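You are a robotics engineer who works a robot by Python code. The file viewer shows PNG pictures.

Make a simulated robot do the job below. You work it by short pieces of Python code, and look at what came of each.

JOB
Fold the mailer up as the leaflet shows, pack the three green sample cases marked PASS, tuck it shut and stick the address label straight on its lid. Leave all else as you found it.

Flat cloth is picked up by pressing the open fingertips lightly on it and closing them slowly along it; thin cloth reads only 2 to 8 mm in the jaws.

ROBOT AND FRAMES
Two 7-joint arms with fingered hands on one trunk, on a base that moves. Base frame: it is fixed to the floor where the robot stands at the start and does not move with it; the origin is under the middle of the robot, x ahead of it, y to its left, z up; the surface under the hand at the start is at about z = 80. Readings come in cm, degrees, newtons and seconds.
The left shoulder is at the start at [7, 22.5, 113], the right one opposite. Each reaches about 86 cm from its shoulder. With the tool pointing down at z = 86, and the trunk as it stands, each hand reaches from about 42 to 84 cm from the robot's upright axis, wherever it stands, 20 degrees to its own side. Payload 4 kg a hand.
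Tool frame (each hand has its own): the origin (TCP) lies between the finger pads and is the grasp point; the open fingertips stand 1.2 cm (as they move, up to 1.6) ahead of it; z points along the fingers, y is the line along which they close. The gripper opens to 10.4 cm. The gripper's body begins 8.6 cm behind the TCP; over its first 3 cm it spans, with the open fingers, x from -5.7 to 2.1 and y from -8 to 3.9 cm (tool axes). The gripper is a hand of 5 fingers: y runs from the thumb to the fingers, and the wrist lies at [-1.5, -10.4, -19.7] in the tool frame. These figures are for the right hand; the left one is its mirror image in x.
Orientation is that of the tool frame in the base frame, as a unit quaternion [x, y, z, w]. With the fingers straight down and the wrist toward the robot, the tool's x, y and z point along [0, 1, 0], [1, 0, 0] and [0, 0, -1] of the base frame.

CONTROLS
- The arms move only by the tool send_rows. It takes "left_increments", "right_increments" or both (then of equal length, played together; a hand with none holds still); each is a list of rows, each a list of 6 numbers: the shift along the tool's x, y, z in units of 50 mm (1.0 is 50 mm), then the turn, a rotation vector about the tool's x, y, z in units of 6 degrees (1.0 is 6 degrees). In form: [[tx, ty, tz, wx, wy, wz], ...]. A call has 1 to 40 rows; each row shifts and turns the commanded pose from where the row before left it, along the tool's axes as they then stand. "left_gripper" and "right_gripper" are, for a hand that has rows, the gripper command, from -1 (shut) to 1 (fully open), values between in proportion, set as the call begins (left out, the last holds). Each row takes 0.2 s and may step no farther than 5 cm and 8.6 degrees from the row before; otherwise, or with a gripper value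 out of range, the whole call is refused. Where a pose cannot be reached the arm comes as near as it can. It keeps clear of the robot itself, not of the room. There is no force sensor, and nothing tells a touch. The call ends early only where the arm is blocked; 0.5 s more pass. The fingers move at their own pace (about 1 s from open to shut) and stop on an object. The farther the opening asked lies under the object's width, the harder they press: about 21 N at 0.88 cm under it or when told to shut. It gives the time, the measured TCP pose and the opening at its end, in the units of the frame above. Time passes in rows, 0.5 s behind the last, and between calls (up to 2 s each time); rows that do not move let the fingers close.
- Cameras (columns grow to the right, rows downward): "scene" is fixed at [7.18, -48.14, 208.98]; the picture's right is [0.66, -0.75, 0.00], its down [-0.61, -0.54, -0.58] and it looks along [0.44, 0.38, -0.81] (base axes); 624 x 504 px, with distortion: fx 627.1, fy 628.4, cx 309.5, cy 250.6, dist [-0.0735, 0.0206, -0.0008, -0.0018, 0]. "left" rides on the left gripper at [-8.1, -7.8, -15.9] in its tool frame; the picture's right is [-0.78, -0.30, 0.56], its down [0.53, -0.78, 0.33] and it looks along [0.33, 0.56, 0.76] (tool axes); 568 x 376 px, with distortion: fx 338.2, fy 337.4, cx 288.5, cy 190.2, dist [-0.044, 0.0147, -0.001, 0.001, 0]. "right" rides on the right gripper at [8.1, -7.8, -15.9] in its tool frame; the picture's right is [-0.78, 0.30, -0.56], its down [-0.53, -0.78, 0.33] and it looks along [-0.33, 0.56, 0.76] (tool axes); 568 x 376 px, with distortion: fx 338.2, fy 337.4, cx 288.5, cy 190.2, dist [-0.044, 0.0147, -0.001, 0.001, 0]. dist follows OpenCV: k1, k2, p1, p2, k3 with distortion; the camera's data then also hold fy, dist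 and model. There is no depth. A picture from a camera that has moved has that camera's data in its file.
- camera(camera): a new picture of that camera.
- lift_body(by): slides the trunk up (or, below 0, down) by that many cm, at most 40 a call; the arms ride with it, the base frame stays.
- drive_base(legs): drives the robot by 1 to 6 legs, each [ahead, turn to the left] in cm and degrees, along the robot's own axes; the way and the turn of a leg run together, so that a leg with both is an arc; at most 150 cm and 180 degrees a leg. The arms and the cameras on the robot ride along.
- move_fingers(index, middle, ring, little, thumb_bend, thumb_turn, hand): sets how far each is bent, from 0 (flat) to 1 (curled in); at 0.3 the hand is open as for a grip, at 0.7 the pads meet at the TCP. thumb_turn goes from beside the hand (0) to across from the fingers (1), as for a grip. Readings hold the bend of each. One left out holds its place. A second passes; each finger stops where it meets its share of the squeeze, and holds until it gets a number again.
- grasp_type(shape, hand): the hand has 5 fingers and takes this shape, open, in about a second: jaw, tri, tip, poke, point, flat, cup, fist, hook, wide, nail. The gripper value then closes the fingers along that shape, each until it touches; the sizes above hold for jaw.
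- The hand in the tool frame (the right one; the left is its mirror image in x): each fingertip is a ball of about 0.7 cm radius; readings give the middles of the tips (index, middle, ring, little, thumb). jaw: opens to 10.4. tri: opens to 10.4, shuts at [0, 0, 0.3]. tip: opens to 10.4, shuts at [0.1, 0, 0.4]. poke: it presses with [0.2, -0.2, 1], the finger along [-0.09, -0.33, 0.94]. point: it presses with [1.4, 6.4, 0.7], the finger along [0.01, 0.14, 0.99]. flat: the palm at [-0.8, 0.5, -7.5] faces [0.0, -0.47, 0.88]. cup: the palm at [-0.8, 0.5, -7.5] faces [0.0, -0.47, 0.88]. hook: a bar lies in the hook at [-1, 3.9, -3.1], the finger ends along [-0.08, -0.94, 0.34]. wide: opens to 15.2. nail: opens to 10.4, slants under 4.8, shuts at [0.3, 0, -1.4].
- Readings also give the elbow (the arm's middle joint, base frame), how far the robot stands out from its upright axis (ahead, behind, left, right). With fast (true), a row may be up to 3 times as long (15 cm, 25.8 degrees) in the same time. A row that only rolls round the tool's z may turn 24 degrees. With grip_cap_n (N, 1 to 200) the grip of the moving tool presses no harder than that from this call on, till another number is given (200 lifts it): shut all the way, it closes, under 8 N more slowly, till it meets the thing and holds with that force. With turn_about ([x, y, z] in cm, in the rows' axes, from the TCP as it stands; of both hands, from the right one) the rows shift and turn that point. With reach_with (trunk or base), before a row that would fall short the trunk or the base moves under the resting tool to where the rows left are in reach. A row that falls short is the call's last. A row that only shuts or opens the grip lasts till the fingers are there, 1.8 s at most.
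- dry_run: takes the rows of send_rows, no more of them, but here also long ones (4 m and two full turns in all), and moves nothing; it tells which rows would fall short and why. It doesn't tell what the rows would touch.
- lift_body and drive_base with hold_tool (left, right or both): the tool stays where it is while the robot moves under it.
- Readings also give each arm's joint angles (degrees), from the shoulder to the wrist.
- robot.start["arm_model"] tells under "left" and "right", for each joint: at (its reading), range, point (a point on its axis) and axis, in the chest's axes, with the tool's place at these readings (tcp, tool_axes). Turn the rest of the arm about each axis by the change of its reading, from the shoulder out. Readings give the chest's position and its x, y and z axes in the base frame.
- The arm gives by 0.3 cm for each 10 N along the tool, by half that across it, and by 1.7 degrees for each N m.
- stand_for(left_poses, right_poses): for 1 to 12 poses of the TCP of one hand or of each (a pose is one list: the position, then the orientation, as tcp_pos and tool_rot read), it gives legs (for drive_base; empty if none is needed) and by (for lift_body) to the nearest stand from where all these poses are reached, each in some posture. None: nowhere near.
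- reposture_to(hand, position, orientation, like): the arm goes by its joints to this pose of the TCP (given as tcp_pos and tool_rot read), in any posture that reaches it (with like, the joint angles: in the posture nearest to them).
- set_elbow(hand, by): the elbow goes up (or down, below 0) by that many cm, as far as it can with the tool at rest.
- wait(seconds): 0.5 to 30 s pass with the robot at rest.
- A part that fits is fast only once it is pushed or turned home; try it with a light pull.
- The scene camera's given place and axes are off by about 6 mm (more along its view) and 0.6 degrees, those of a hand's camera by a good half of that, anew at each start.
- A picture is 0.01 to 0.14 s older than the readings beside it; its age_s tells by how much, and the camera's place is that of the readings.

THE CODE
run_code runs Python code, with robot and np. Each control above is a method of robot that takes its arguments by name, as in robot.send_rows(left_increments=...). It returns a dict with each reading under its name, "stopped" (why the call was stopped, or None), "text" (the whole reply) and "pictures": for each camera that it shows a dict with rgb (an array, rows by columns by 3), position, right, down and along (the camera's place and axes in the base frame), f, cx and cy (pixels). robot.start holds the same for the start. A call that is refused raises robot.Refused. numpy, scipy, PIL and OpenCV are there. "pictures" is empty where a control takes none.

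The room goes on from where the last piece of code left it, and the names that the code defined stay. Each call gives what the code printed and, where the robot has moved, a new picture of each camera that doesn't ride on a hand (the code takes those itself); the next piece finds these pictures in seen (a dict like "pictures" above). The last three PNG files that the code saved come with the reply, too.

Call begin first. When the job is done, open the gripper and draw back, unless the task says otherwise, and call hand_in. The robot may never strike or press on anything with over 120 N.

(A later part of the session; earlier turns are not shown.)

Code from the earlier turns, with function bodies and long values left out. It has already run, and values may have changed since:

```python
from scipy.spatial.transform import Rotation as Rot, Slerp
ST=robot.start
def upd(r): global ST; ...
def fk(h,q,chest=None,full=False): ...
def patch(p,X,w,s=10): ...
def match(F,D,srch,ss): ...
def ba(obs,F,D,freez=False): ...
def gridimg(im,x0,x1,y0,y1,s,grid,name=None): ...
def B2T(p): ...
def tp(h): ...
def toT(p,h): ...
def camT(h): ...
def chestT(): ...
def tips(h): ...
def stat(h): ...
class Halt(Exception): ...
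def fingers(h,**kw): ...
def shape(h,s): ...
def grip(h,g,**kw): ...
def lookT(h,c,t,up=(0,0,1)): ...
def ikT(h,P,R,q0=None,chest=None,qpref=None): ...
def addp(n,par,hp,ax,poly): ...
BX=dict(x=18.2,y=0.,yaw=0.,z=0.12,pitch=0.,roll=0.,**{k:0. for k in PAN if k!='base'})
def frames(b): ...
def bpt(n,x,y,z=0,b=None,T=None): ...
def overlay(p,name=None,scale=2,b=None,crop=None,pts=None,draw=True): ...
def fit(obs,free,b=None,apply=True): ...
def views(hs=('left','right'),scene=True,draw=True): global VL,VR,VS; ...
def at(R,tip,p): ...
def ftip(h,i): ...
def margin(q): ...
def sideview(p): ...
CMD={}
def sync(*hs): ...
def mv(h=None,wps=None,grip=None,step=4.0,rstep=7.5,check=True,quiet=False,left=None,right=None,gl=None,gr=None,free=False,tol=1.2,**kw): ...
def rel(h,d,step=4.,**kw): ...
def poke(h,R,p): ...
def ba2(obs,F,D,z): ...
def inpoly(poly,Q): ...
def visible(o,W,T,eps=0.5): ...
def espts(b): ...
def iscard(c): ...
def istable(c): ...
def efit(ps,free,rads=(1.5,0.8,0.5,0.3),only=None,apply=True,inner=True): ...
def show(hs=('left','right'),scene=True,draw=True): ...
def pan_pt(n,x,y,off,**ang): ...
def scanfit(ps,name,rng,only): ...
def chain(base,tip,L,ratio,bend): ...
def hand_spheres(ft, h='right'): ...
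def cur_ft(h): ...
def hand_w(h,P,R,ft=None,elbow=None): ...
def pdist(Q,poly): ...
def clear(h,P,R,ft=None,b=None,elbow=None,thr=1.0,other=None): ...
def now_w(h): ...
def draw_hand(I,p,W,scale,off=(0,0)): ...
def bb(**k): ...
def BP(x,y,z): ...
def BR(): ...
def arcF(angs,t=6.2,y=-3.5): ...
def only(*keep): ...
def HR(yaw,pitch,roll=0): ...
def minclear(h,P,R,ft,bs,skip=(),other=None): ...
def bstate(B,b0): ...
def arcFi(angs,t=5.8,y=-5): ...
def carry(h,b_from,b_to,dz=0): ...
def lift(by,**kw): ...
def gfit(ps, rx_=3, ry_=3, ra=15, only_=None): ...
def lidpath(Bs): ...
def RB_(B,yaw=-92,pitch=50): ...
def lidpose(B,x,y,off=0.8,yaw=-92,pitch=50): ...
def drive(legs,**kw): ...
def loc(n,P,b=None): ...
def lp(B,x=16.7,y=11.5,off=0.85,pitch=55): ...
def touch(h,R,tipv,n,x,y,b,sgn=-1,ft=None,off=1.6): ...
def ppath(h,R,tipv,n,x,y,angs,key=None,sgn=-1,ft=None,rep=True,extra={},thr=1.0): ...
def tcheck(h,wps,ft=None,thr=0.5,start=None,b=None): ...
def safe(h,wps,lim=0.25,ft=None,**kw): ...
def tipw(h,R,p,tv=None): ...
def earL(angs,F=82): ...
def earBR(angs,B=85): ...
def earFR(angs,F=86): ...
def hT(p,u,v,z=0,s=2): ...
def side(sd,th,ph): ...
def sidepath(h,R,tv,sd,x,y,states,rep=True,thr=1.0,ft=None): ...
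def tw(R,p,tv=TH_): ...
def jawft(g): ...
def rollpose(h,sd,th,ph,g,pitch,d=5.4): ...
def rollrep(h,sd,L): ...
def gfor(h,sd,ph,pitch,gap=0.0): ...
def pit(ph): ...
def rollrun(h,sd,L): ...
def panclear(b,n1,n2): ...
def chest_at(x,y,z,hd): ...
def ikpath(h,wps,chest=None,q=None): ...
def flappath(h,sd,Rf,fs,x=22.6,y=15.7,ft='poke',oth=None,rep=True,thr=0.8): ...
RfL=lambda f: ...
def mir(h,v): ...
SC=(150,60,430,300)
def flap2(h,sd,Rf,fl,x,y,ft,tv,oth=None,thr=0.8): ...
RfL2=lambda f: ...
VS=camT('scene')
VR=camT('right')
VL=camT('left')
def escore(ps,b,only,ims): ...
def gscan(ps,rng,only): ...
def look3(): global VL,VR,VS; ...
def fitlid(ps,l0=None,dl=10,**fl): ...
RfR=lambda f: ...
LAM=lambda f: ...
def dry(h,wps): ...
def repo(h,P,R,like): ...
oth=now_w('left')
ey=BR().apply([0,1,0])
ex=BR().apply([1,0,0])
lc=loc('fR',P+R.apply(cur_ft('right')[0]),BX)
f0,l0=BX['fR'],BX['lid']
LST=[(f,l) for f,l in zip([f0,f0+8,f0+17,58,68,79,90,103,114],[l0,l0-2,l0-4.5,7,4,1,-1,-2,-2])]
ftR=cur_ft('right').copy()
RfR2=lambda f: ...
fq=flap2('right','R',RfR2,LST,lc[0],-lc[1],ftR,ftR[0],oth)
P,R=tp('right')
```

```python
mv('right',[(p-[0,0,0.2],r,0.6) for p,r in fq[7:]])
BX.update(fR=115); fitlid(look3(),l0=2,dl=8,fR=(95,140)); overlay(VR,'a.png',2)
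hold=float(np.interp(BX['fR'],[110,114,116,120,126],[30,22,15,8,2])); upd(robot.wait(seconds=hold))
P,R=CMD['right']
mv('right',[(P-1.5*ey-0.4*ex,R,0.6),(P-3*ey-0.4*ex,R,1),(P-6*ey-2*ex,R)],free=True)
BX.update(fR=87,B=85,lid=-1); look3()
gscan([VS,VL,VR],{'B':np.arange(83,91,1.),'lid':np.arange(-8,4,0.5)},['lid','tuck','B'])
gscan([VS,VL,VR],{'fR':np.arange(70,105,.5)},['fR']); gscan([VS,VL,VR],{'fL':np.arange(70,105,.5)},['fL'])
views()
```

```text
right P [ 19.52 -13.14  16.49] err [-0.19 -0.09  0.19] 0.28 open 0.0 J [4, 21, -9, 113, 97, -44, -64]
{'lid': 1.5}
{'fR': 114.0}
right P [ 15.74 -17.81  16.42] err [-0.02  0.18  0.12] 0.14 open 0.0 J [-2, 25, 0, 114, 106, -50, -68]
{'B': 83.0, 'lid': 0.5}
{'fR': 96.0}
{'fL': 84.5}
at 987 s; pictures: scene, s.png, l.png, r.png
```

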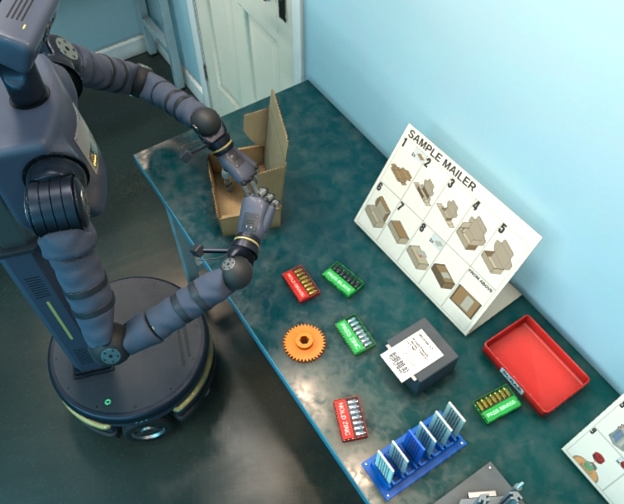

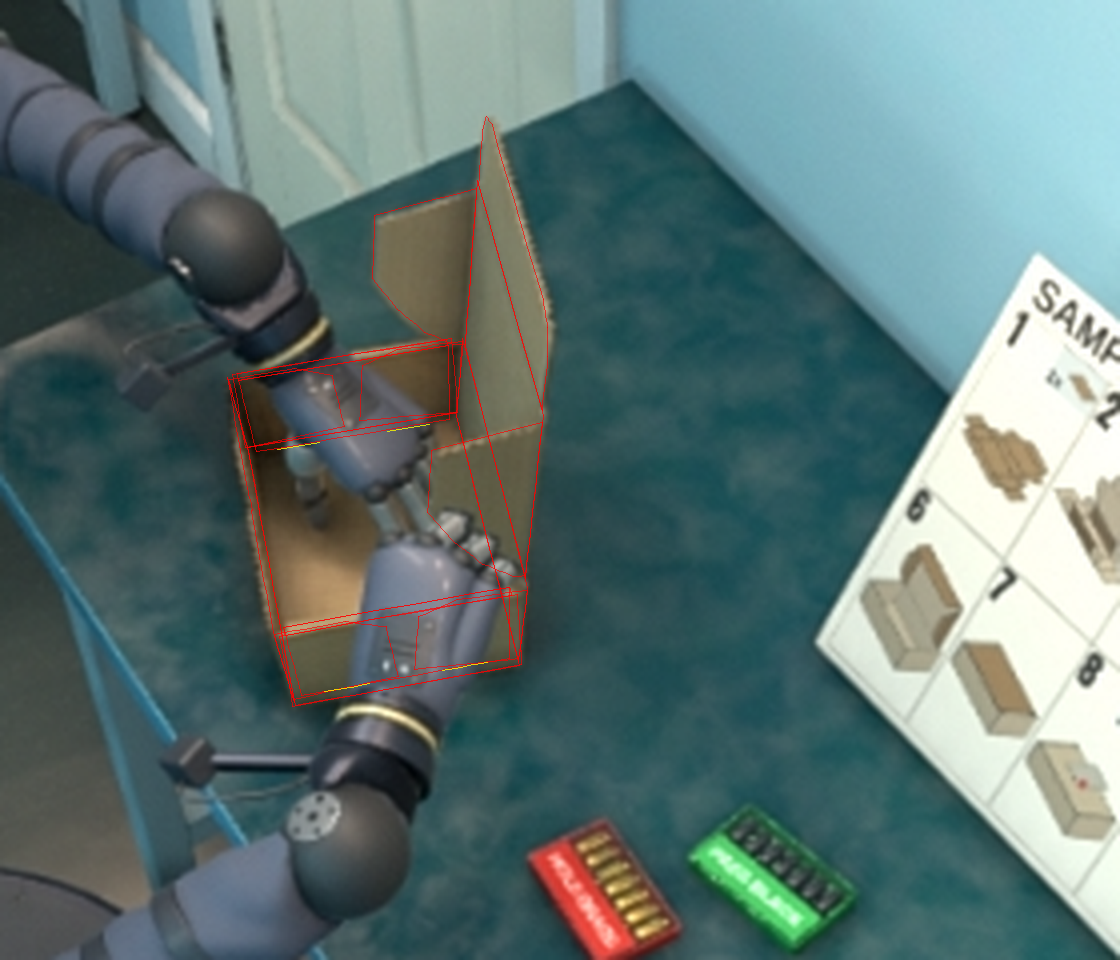

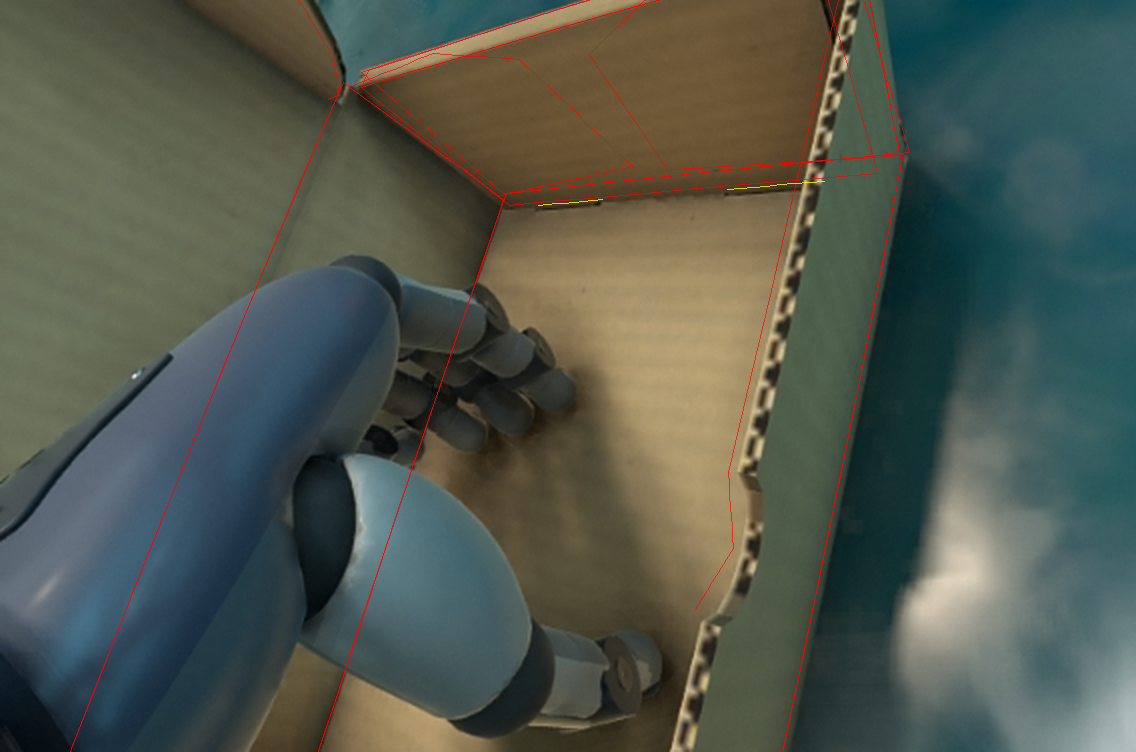

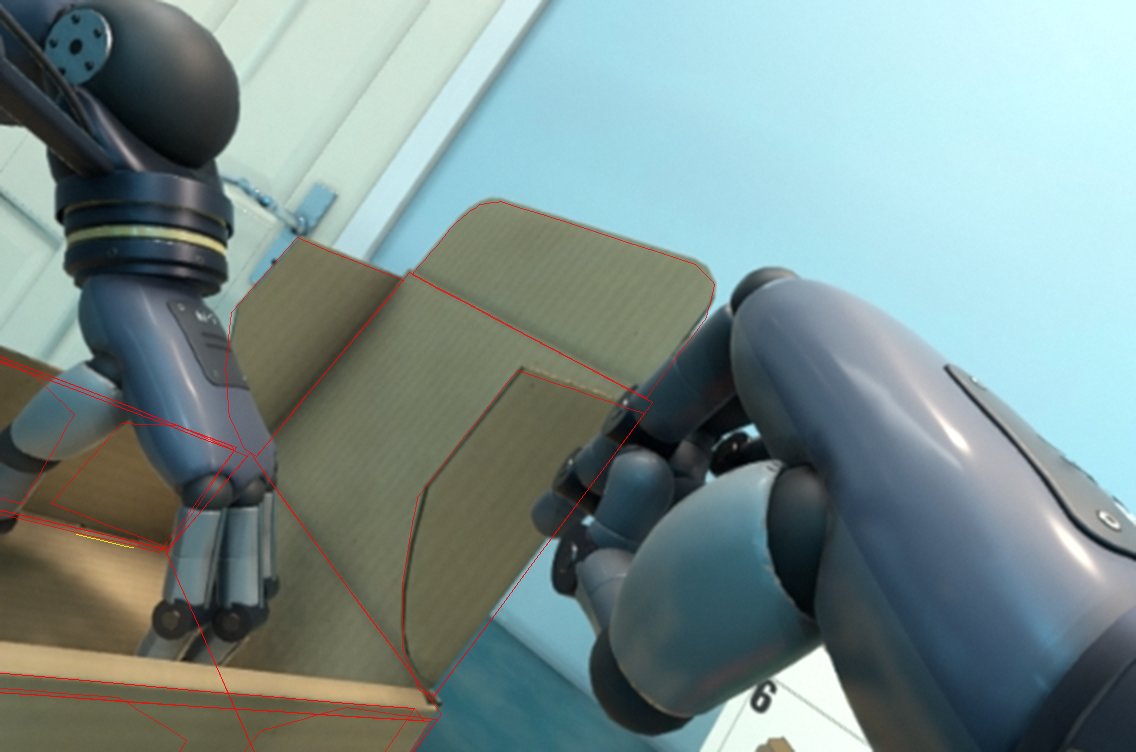

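```python
BX.update(B=84.5,lid=-1.5,fL=87,fR=93)
P,R=CMD['left']; mv('left',[(P+[0,0,2],R,1.0),(P+[0,0,10],R)],free=True)
safe('left',[(BP(-4,6,13),BR()*HR(-60,0)),(BP(-5,16,14),BR()*HR(-75,10)),(BP(0,24,15),BR()*HR(-80,25))])
JS=jawft(-0.96)
def tuckpath(h,y,states,s=5.3,yaw=0,ft=JS):
    out=[]
    for l,t,pt,ds in states:
        b=bb(lid=l,tuck=t); R=BR()*HR(yaw,pt)
        out.append((at(R,[0,0,0.3],bpt('tuck',29.3+s-ds,y,0,b=b)),R,b))
    return out
TS=[(-1.5,0,5,0),(1,4,10,0.3),(3,12,17,0.35),(3,22,25,0.3),(3,35,35,0.2),(3,50,46,0.1),(3,65,57,0.05),(3,80,68,0),(3,92,76,0),(3,100,80,0)]
tq=tuckpath('right',-2,TS)
for P,R,b in tq[::3]: print(clear('right',P,R,JS,b,thr=1.5))
c0=chestT()[0]; hd=chestT()[1][:,0]
for back,z in [(0,39),(0,32),(8,39),(8,32),(14,36)]:
    c=c0-back*hd; print(back,z,ikpath('right',tq,chest_at(c[0],c[1],z,-17.8),q=[40,20,-40,110,40,-60,0]))
```

```text
left P [17.52 -1.88 10.75] err [-0.02  0.07  0.  ] 0.14 open 7.39 J [43, 34, -54, 122, 49, -78, 17]
left P [26.64 19.84 15.12] err [-0.08 -0.32  0.12] 0.5 open 7.39 J [25, 66, -25, 97, 127, -71, -74]
{'litT/tuck': -0.2, 'rngT/tuck': -0.03, 'thbT/tuck': 0.02, 'midT/tuck': 0.05, 'idxT/tuck': 0.05, 'idx/tuck': 0.92, 'thb/tuck': 0.98, 'lit/tuck': 1.18, 'rng/tuck': 1.21, 'mid/tuck': 1.35}
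{'litT/tuck': -0.09, 'rngT/tuck': 0.02, 'thbT/tuck': 0.03, 'idxT/tuck': 0.05, 'midT/tuck': 0.06, 'thb/tuck': 0.75, 'lit/tuck': 1.06, 'idx/tuck': 1.07, 'rng/tuck': 1.36, 'mid/tuck': 1.48}
{'thbT/tuck': 0.03, 'midT/tuck': 0.04, 'idxT/tuck': 0.05, 'rngT/tuck': 0.08, 'litT/tuck': 0.19, 'thb/tuck': 0.58, 'idx/tuck': 1.27, 'lit/tuck': 1.44}
{'thbT/tuck': -0.08, 'midT/tuck': -0.01, 'idxT/tuck': -0.0, 'rngT/tuck': 0.1, 'thb/tuck': 0.42, 'litT/tuck': 0.47, 'idx/tuck': 1.4}
0 39 (10.5, [106, 17, -96, 102, 63, -84, 90], [13, 11, -65, 112, -95, -66, 83])
0 32 (6.1, [116, 17, -95, 98, 73, -84, 85], [17, 8, -62, 121, -86, -64, 68])
8 39 (17.9, [98, 14, -88, 84, 57, -82, 75], [24, 10, -62, 101, -88, -65, 88])
8 32 (12.7, [108, 13, -90, 80, 67, -83, 71], [28, 9, -59, 109, -79, -63, 75])
14 36 (26.8, [97, 8, -82, 66, 56, -80, 61], [33, 9, -60, 95, -80, -62, 89])
at 991 s; pictures: scene
```

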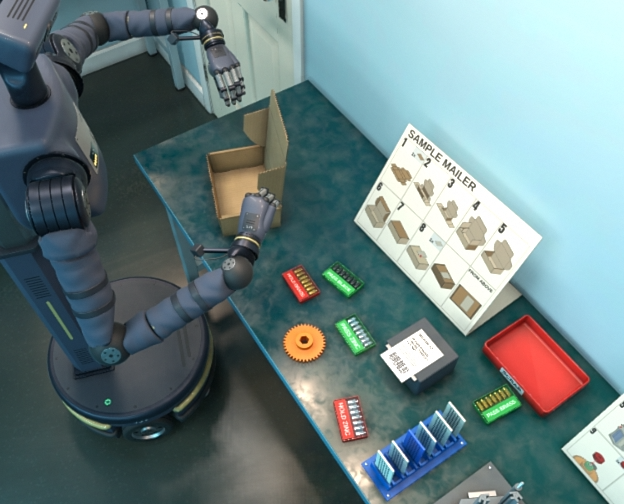

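```python
def qpath(h,wps,chest,q):
    for w in wps:
        q,e1,e2=ikT(h,w[0],w[1],q,chest); print('   ',np.round(q).astype(int).tolist(),round(e1,1),round(margin(q)),fk(h,q,chest,True)[2][3].round(0))
for back,z,hh in [(10,44,-17.8),(10,44,-5),(14,40,-10)]:
    c=c0-back*hd; print(back,z,hh); qpath('right',tq[::2]+tq[-1:],chest_at(c[0],c[1],z,hh),[60,20,-50,90,50,-70,20])
```

```text
10 44 -17.8
    [90, 13, -86, 80, 49, -80, 72] 0.0 35 [ -6. -27.  44.]
    [87, 16, -88, 96, 34, -84, 84] 0.0 31 [ -7. -29.  42.]
    [60, 14, -71, 106, -8, -91, 72] 0.0 24 [-10. -27.  28.]
    [28, 7, -57, 107, -55, -68, 66] 0.0 30 [-20. -20.  15.]
    [24, 10, -62, 95, -86, -64, 93] 0.0 33 [-23. -20.  14.]
    [26, 10, -65, 90, -91, -67, 99] 0.0 33 [-22. -21.  15.]
10 44 -5
    [91, 32, -88, 95, 50, -84, 79] 0.0 31 [ -2. -30.  45.]
    [89, 34, -91, 108, 35, -89, 90] 0.0 26 [ -3. -31.  43.]
    [57, 30, -68, 118, -7, -99, 76] 0.0 16 [ -6. -29.  29.]
    [17, 13, -42, 117, -58, -68, 61] 0.0 27 [-20. -19.  13.]
    [13, 17, -49, 104, -89, -65, 90] 0.0 40 [-22. -21.  13.]
    [15, 18, -52, 100, -94, -68, 96] 0.0 41 [-21. -22.  14.]
14 40 -10
    [94, 21, -85, 78, 53, -81, 68] 0.0 34 [ -7. -26.  42.]
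    [92, 25, -88, 94, 39, -83, 81] 0.0 32 [ -8. -28.  41.]
    [73, 26, -76, 107, 5, -92, 80] 0.0 23 [ -9. -29.  32.]
    [32, 13, -48, 110, -48, -71, 61] 0.0 34 [-19. -20.  13.]
    [25, 14, -52, 100, -81, -62, 86] 0.0 37 [-23. -20.  11.]
    [25, 15, -54, 96, -87, -64, 93] 0.0 38 [-22. -20.  11.]
at 991 s; pictures: none, as the robot has not moved
```

```python
P,R=CMD['right']; safe('right',[(P-4*ey+[0,0,3],R)])
drive([[-10,0]]); lift(5)
shape('right','jaw'); grip('right',-0.3); upd(robot.wait(seconds=1.5))
R0=tq[0][1]; P0=tq[0][0]
W=[(BP(0,-14,34),BR()*HR(20,25)),(P0+[0,0,6],R0)]
print(dry('right',W)); safe('right',W)
look3(); fitlid([VS,VL,VR],dl=5)
views()
```

```text
right P [ 14.42 -21.59  19.38] err [0.05 0.08 0.03] 0.17 open 0.0 J [-2, 30, 5, 115, 111, -52, -65]
chest [-35.2  10.9  39.2] -17.8
chest [-35.3  11.   44. ]
every row is in reach
right P [27.43 -7.71 33.3 ] err [-0.14  0.15 -0.12] 0.17 open 3.66 J [75, 2, -51, 77, 26, -98, 51]
{'lid': -2.5}
at 1004 s; pictures: scene, s.png, l.png, r.png
```

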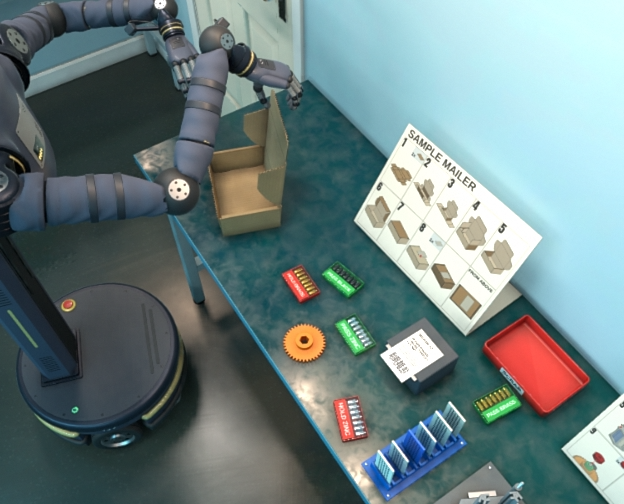

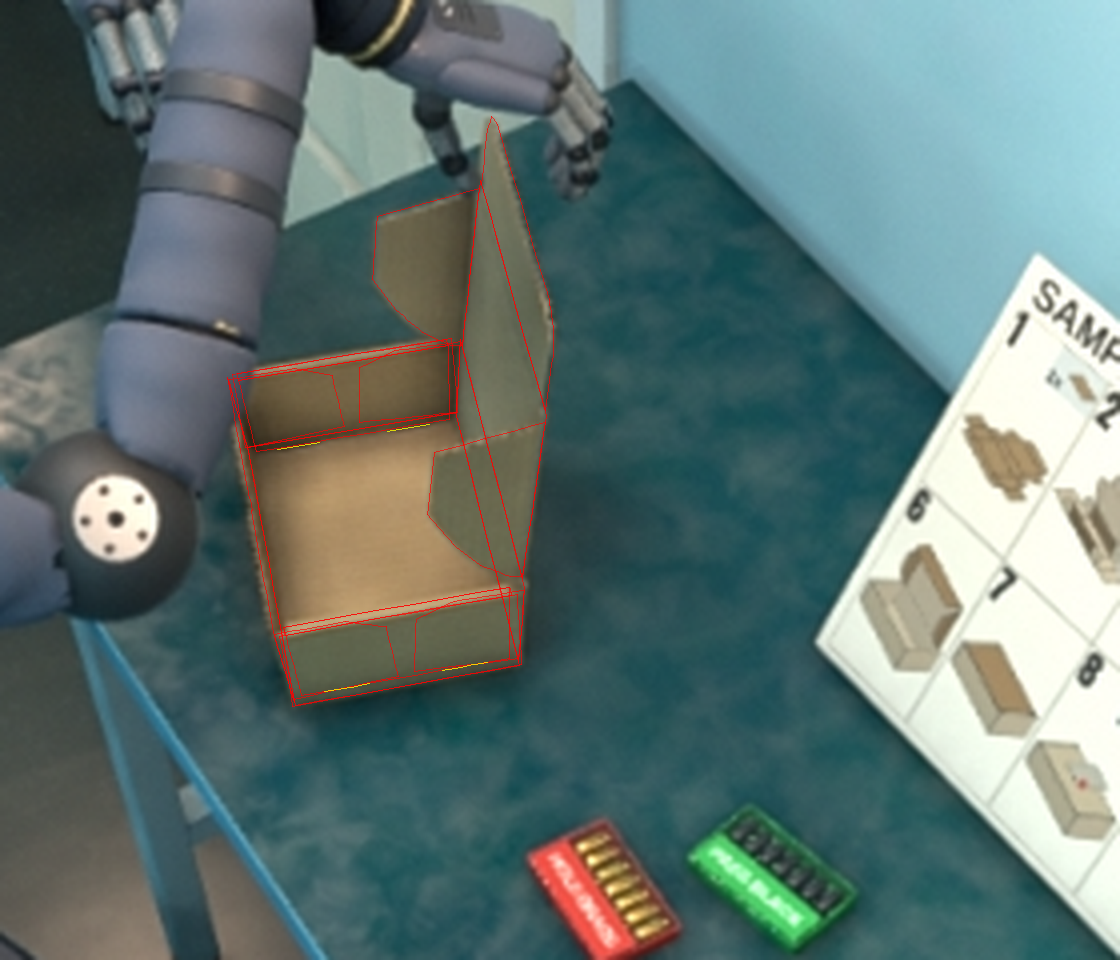

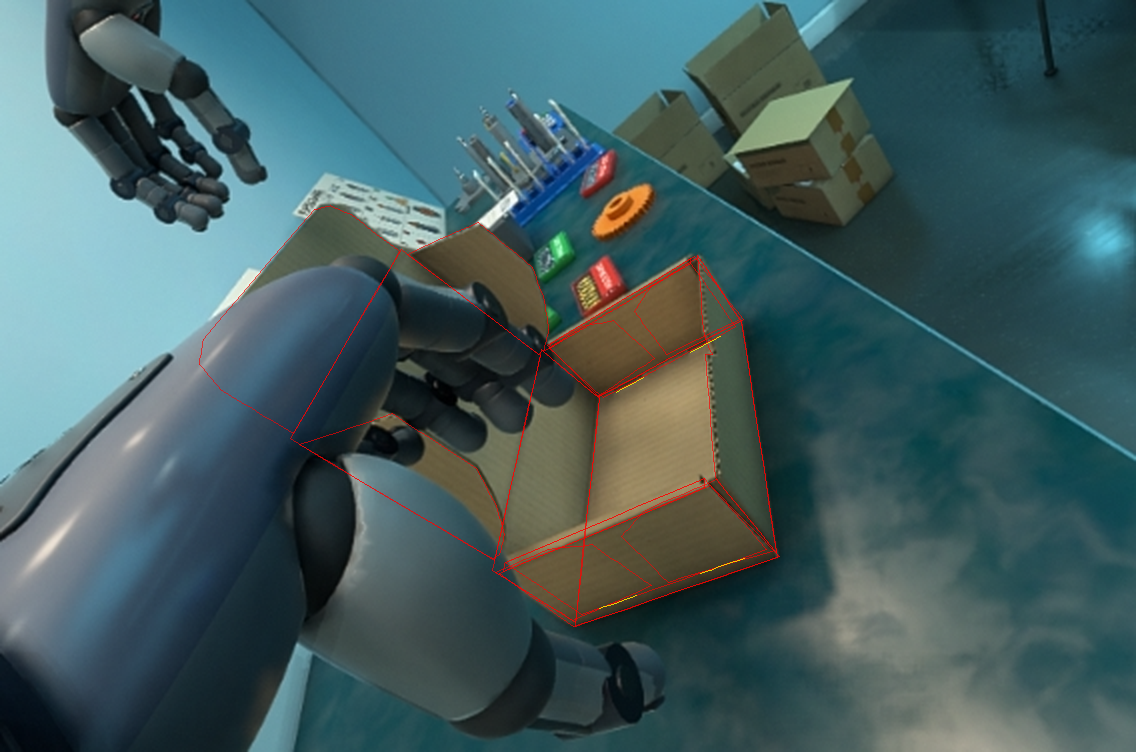

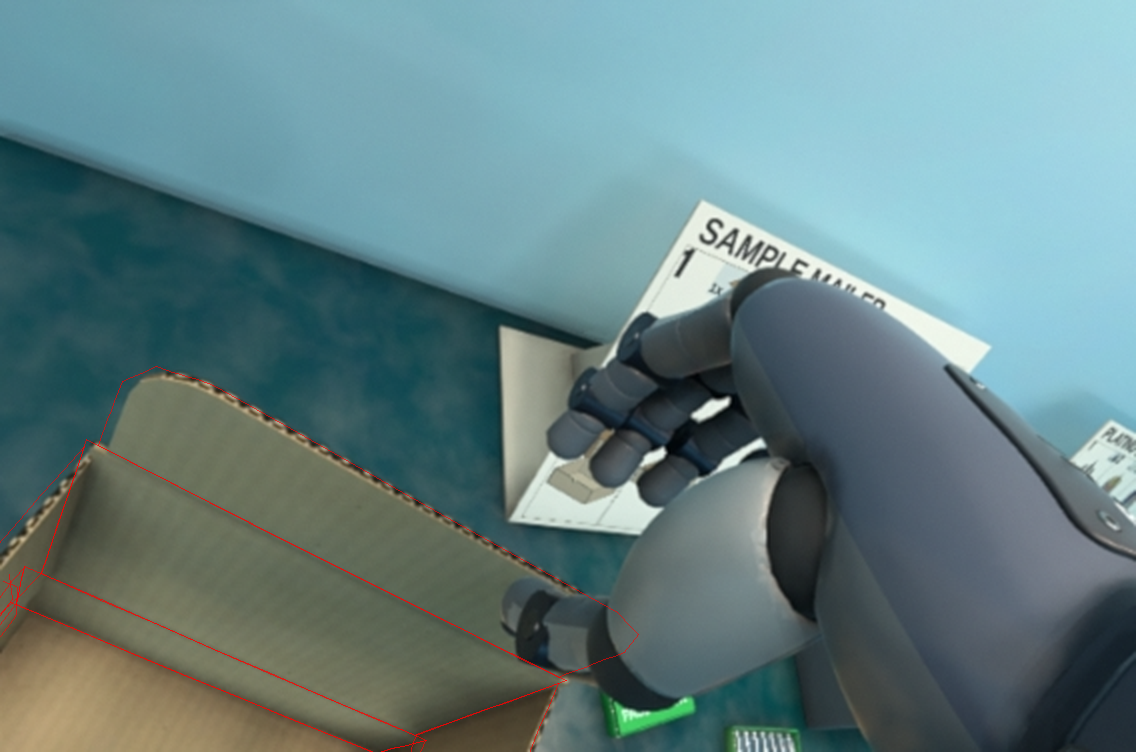

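```python
TS=[(-2.5,0,3,0),(0,3,8,0.3),(2,11,16,0.35),(3,22,25,0.3),(3,35,35,0.2),(3,50,46,0.1),(3,65,57,0.05),(3,80,68,0),(3,92,76,0),(3,100,80,0)]
tq=tuckpath('right',0,TS)
safe('right',[(tq[0][0]+[0,0,5],tq[0][1]),tq[0][:2]+(2,)])
grip('right',-1); upd(robot.wait(seconds=1)); print(ST['right_opening'],tp('right')[0]-CMD['right'][0])
for P,R,b in tq[1:5]:
    mv('right',[(P,R,0.7)],quiet=True); print(BR().inv().apply(tp('right')[0]-P).round(2))
BX.update(lid=3,tuck=35)
views()
```

```text
right P [28.69 -6.09 27.61] err [0.1  0.02 0.24] 0.39 open 3.66 J [70, 1, -53, 74, 23, -93, 52]
0.0 [-0.06893239 -0.1674334   0.09230291]
[-0.06  0.12  0.43]
[-0.08  0.05  0.62]
[-0.25  0.25  0.81]
[-0.23  0.28  0.68]
at 1012 s; pictures: scene, s.png, l.png, r.png
```

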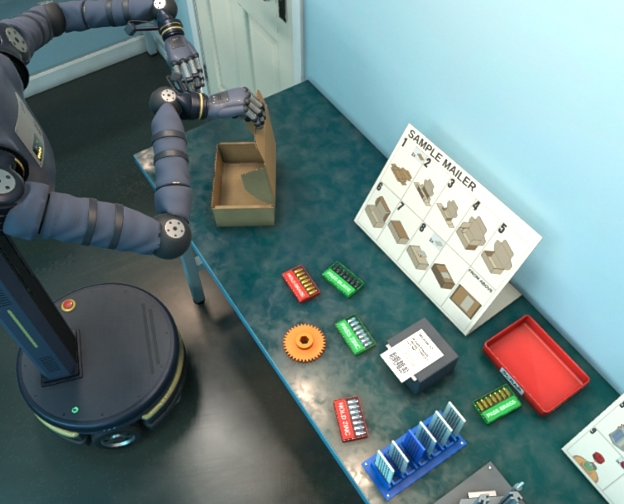

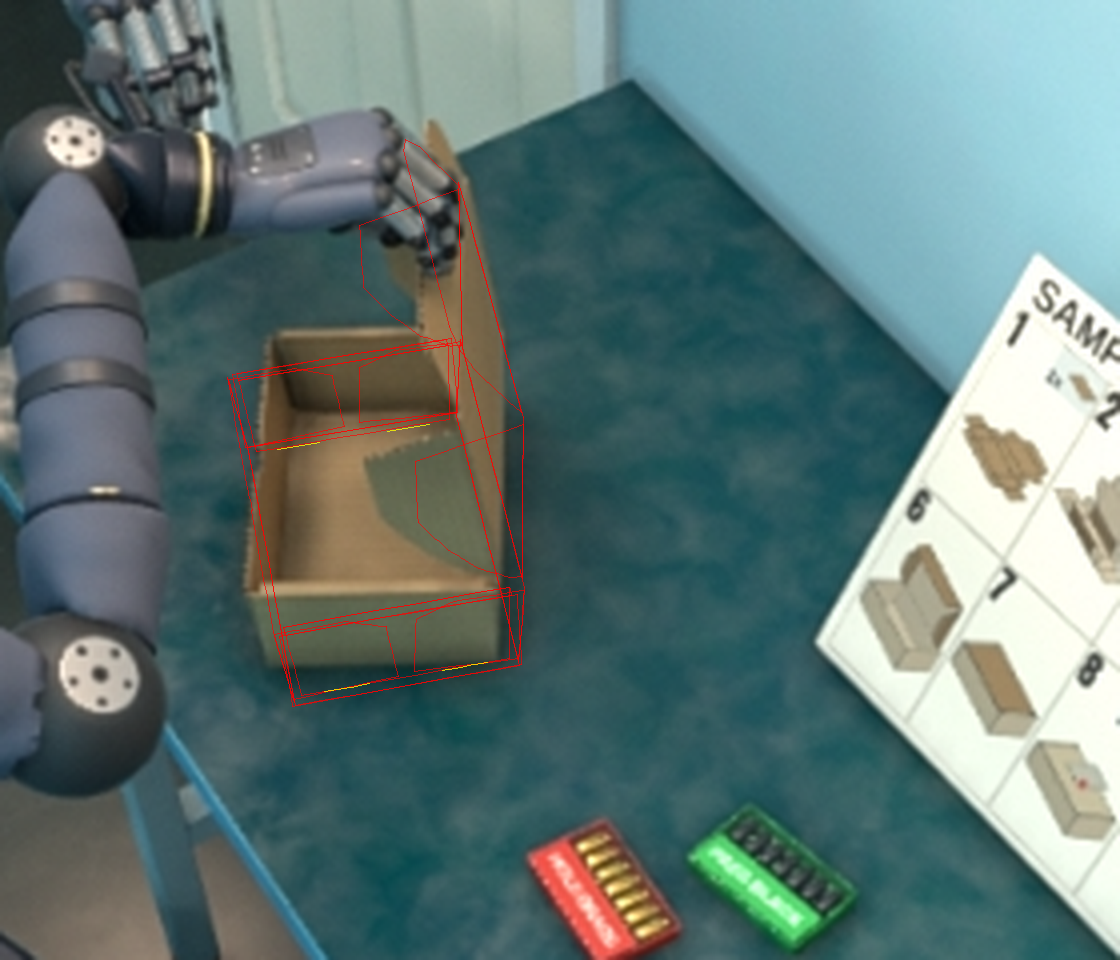

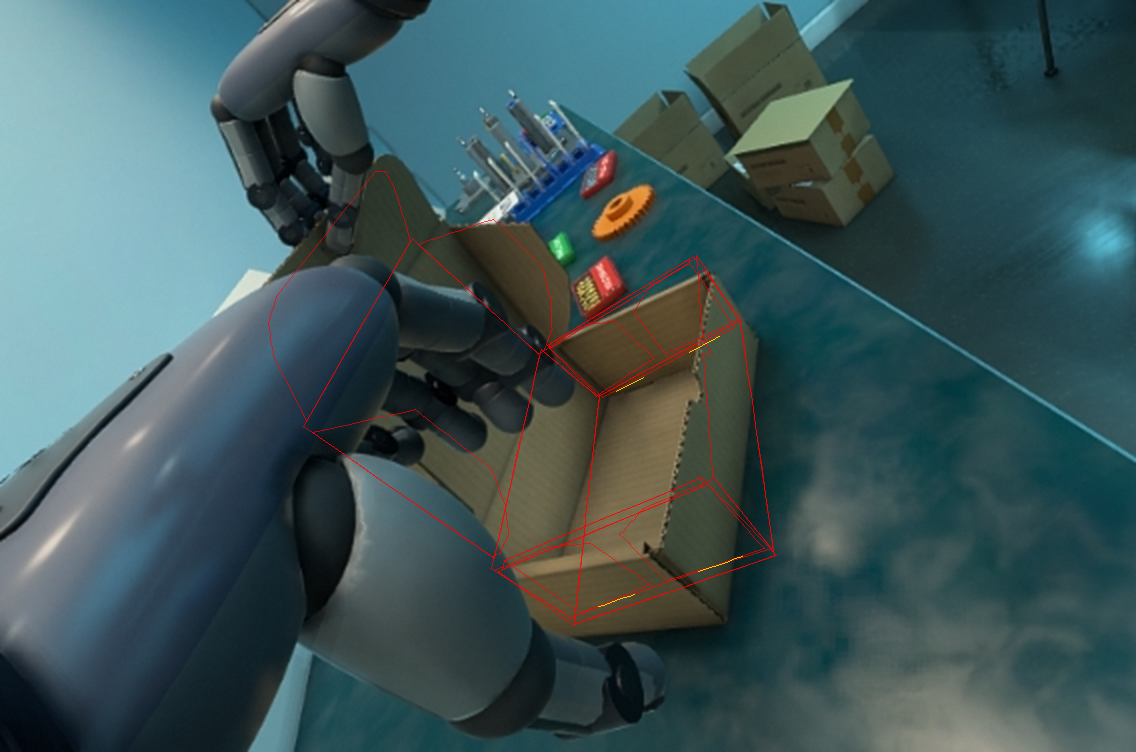

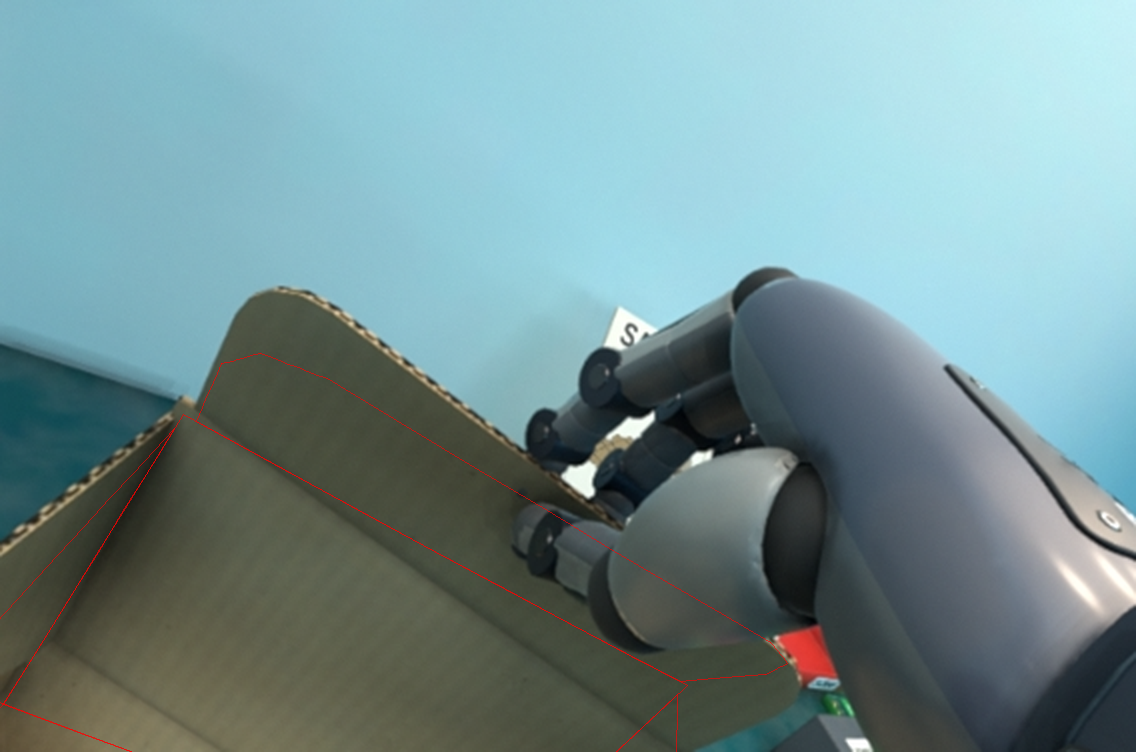

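```python
ox,oy=4*SC[0],4*SC[1]
BX.update(B=88,lid=5,tuck=15)
fit([(VS,'base',-7.4,-11.6,268+ox,662+oy,4),(VS,'base',7.4,-11.6,500+ox,664+oy,4),(VL,'base',-7.4,11.6,725,622,2),(VL,'base',-7.4,-11.6,757,340,2),(VR,'lid',29.3,10.5,183,398,2),(VR,'tuck',35.95,7.8,283,288,2),(VL,'lid',29.3,-10.5,440,222,2),(VL,'tuck',35.95,-7.8,378,157,2)],['x','y','yaw','lid','tuck'])
efit([VS,VL,VR],['x','y','yaw'],rads=(0.6,0.4,0.3))
gscan([VS,VL,VR],{'lid':np.arange(BX['lid']-4,BX['lid']+4,.5),'tuck':np.arange(BX['tuck']-8,BX['tuck']+8,1.)},['lid','tuck'])
P,R=tp('right'); 
for i in range(5): print(loc('tuck',P+R.apply(cur_ft('right')[i]),BX).round(2))
print(cur_ft('right'))
views()
```

```text
{'x': np.float64(20.21), 'y': np.float64(-0.35), 'yaw': np.float64(-32.05), 'lid': np.float64(5.96), 'tuck': np.float64(19.16)} res [-0.2 -0.9 -1.8 -2.3 -0.2  5.5  1.   2.3 -7.2 -6.5  7.4  9.8 -1.6  0.8
 -0.2  2.1]
{'x': 20.11, 'y': -0.95, 'yaw': -32.51} n [397, 218, 8] med 0.7
{'lid': 8.0, 'tuck': 11.2}
[34.63  0.82 -0.7 ]
[34.44 -1.57 -0.83]
[34.58 -3.28 -0.85]
[35.71 -4.8  -0.87]
[34.29 -0.24  0.49]
[[ 1.31  0.69  0.45]
 [-1.06  0.32  0.35]
 [-2.72  0.08  0.01]
 [-4.13  0.19 -1.25]
 [ 0.51 -0.72  0.27]]
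at 1012 s; pictures: s.png, l.png, r.png
```

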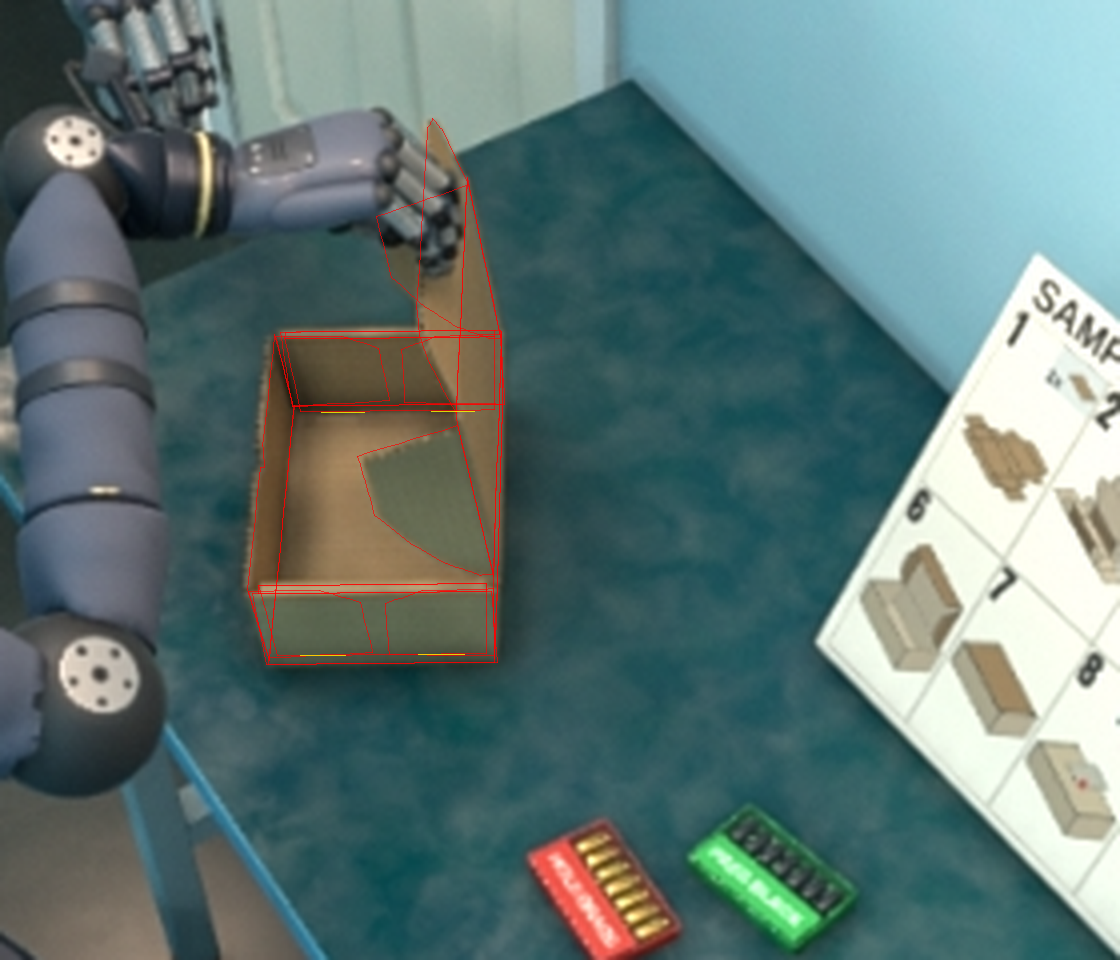

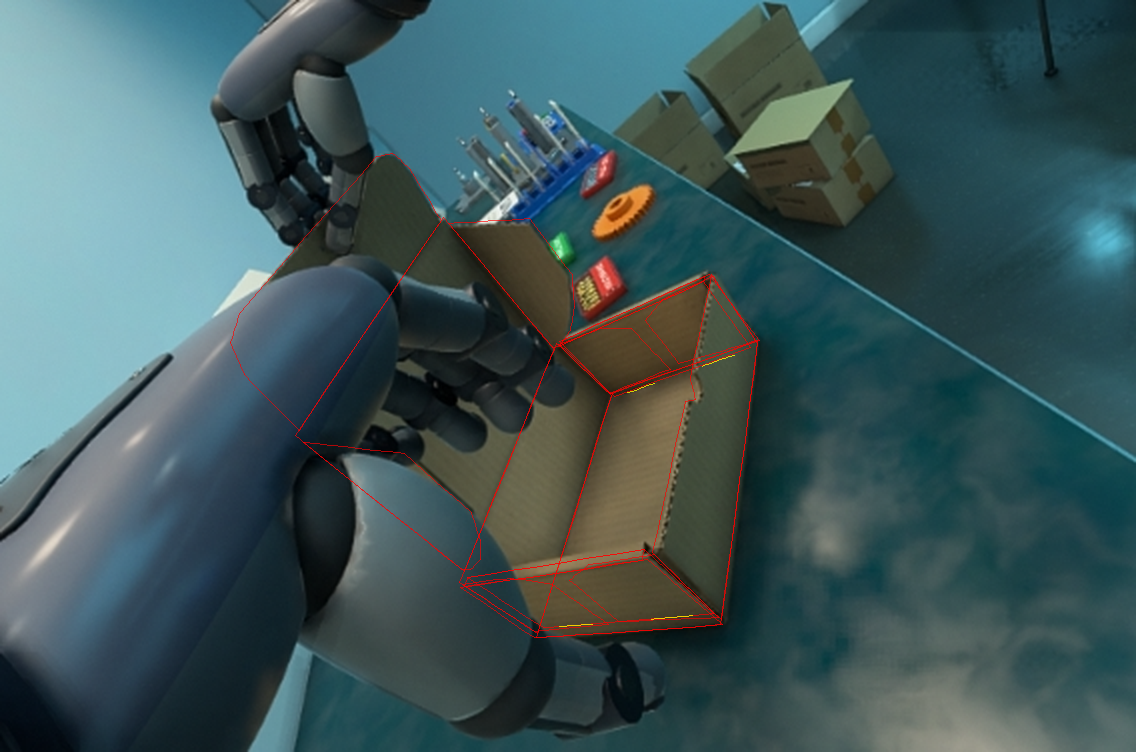

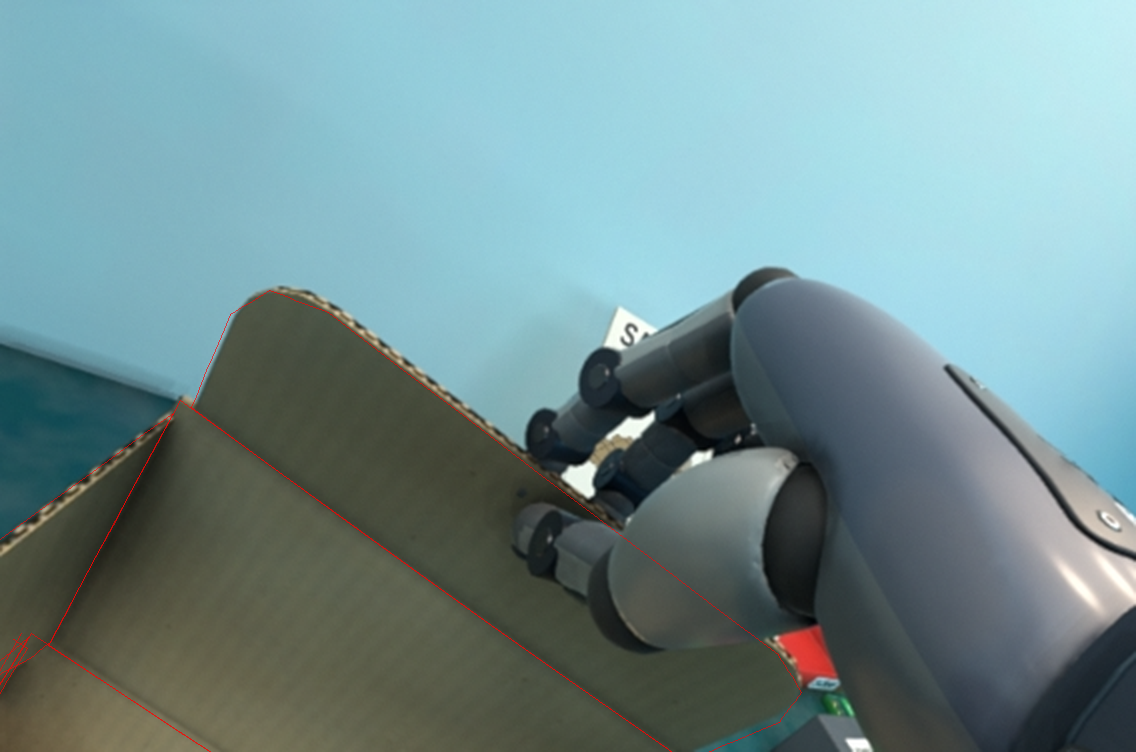

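```python
Pa,Ra=tp('right'); Pc,Rc=CMD['right']; pl0=loc('tuck',Pa+Ra.apply([0,0,0.3]),BX); print(pl0,Pc-Pa)
l0,t0=BX['lid'],BX['tuck']; ey=BR().apply([0,1,0]); ex=BR().apply([1,0,0])
def tuckstep(l,t,dp,F):
    b=bb(lid=l,tuck=t); R=Rot.from_rotvec(-ey*np.radians(dp))*Rc
    p=bpt('tuck',*pl0,b=b); ch=p-bpt('lid',14.8,pl0[1],b=b); ch/=np.linalg.norm(ch)
    return at(R,[0,0,0.3],p-ch*(F*0.048-0.28)),R
TQ=[tuckstep(*x) for x in [(6,22,2,20),(4,33,5,18),(2.5,45,10,14),(1.5,56,16,11),(1,68,24,9),(1,80,33,8),(1,91,41,7),(1,100,46,7)]]
print([BR().inv().apply(p-Pc).round(2).tolist() for p,r in TQ],ikpath('right',TQ))
for P,R in TQ[:4]:
    mv('right',[(P,R,0.5)],quiet=True); print(BR().inv().apply(tp('right')[0]-P).round(2))
look3(); gscan([VS,VL,VR],{'lid':np.arange(-6,12,1.),'tuck':np.arange(20,70,2.)},['lid','tuck'])
views()
```

```text
[34.46115322 -0.60031665 -0.29159715] [ 0.1186408  -0.33750739 -0.68082693]
[[-0.45, 0.22, -0.2], [-0.68, 0.22, -0.46], [-1.1, 0.22, -0.85], [-1.5, 0.22, -1.39], [-1.96, 0.22, -2.21], [-2.37, 0.22, -3.22], [-2.54, 0.22, -4.19], [-2.53, 0.22, -5.03]] (24.6, [44, 3, -56, 103, -24, -85, 56], [29, 6, -67, 85, -90, -69, 90])
[-0.35  0.26  0.82]
right P [23.18 -3.32 27.1 ] err [-0.25  0.5   1.06] 0.68 open 0.0 J [59, 10, -74, 104, -16, -91, 73]
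Traceback (most recent call last):
  File "code140", line 10, in <module>
    mv('right',[(P,R,0.5)],quiet=True); print(BR().inv().apply(tp('right')[0]-P).round(2))
    ~~^^^^^^^^^^^^^^^^^^^^^^^^^^^^^^^^
  File "code27", line 36, in mv
    raise Halt('short')
Halt: short
at 1014 s; pictures: scene
```

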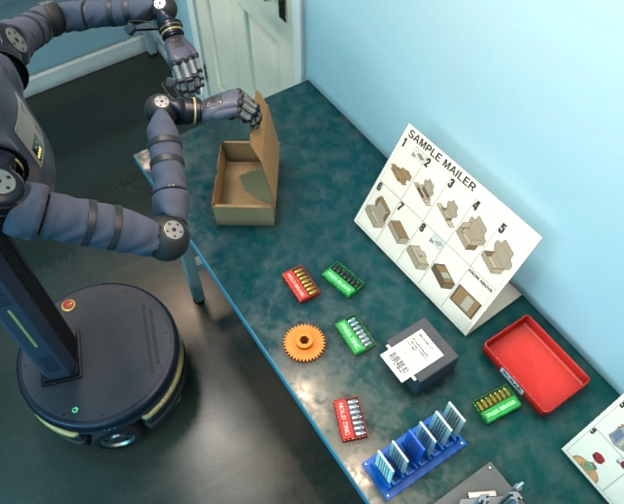

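```python
look3(); efit([VS,VL,VR],['x','y','yaw'],rads=(0.6,0.4,0.3))
gscan([VS,VL,VR],{'lid':np.arange(0,16,1.),'tuck':np.arange(0,50,2.)},['lid','tuck'])
P,R=tp('right')
for i in range(5): print(loc('tuck',P+R.apply(cur_ft('right')[i]),BX).round(2))
print(cur_ft('right'))
views()
```

```text
{'x': 20.34, 'y': -1.12, 'yaw': -33.28} n [291, 225, 21] med 0.82
{'lid': 10.0, 'tuck': 10.0}
[34.93  0.72 -0.35]
[34.66 -1.58 -0.37]
[34.79 -2.91 -0.34]
[35.94 -4.38 -0.42]
[34.53 -0.09  0.72]
[[ 0.82  0.81  0.39]
 [-1.44  0.3   0.32]
 [-2.72  0.08  0.01]
 [-4.1   0.32 -1.23]
 [ 0.25 -0.46  0.25]]
at 1014 s; pictures: s.png, l.png, r.png
```

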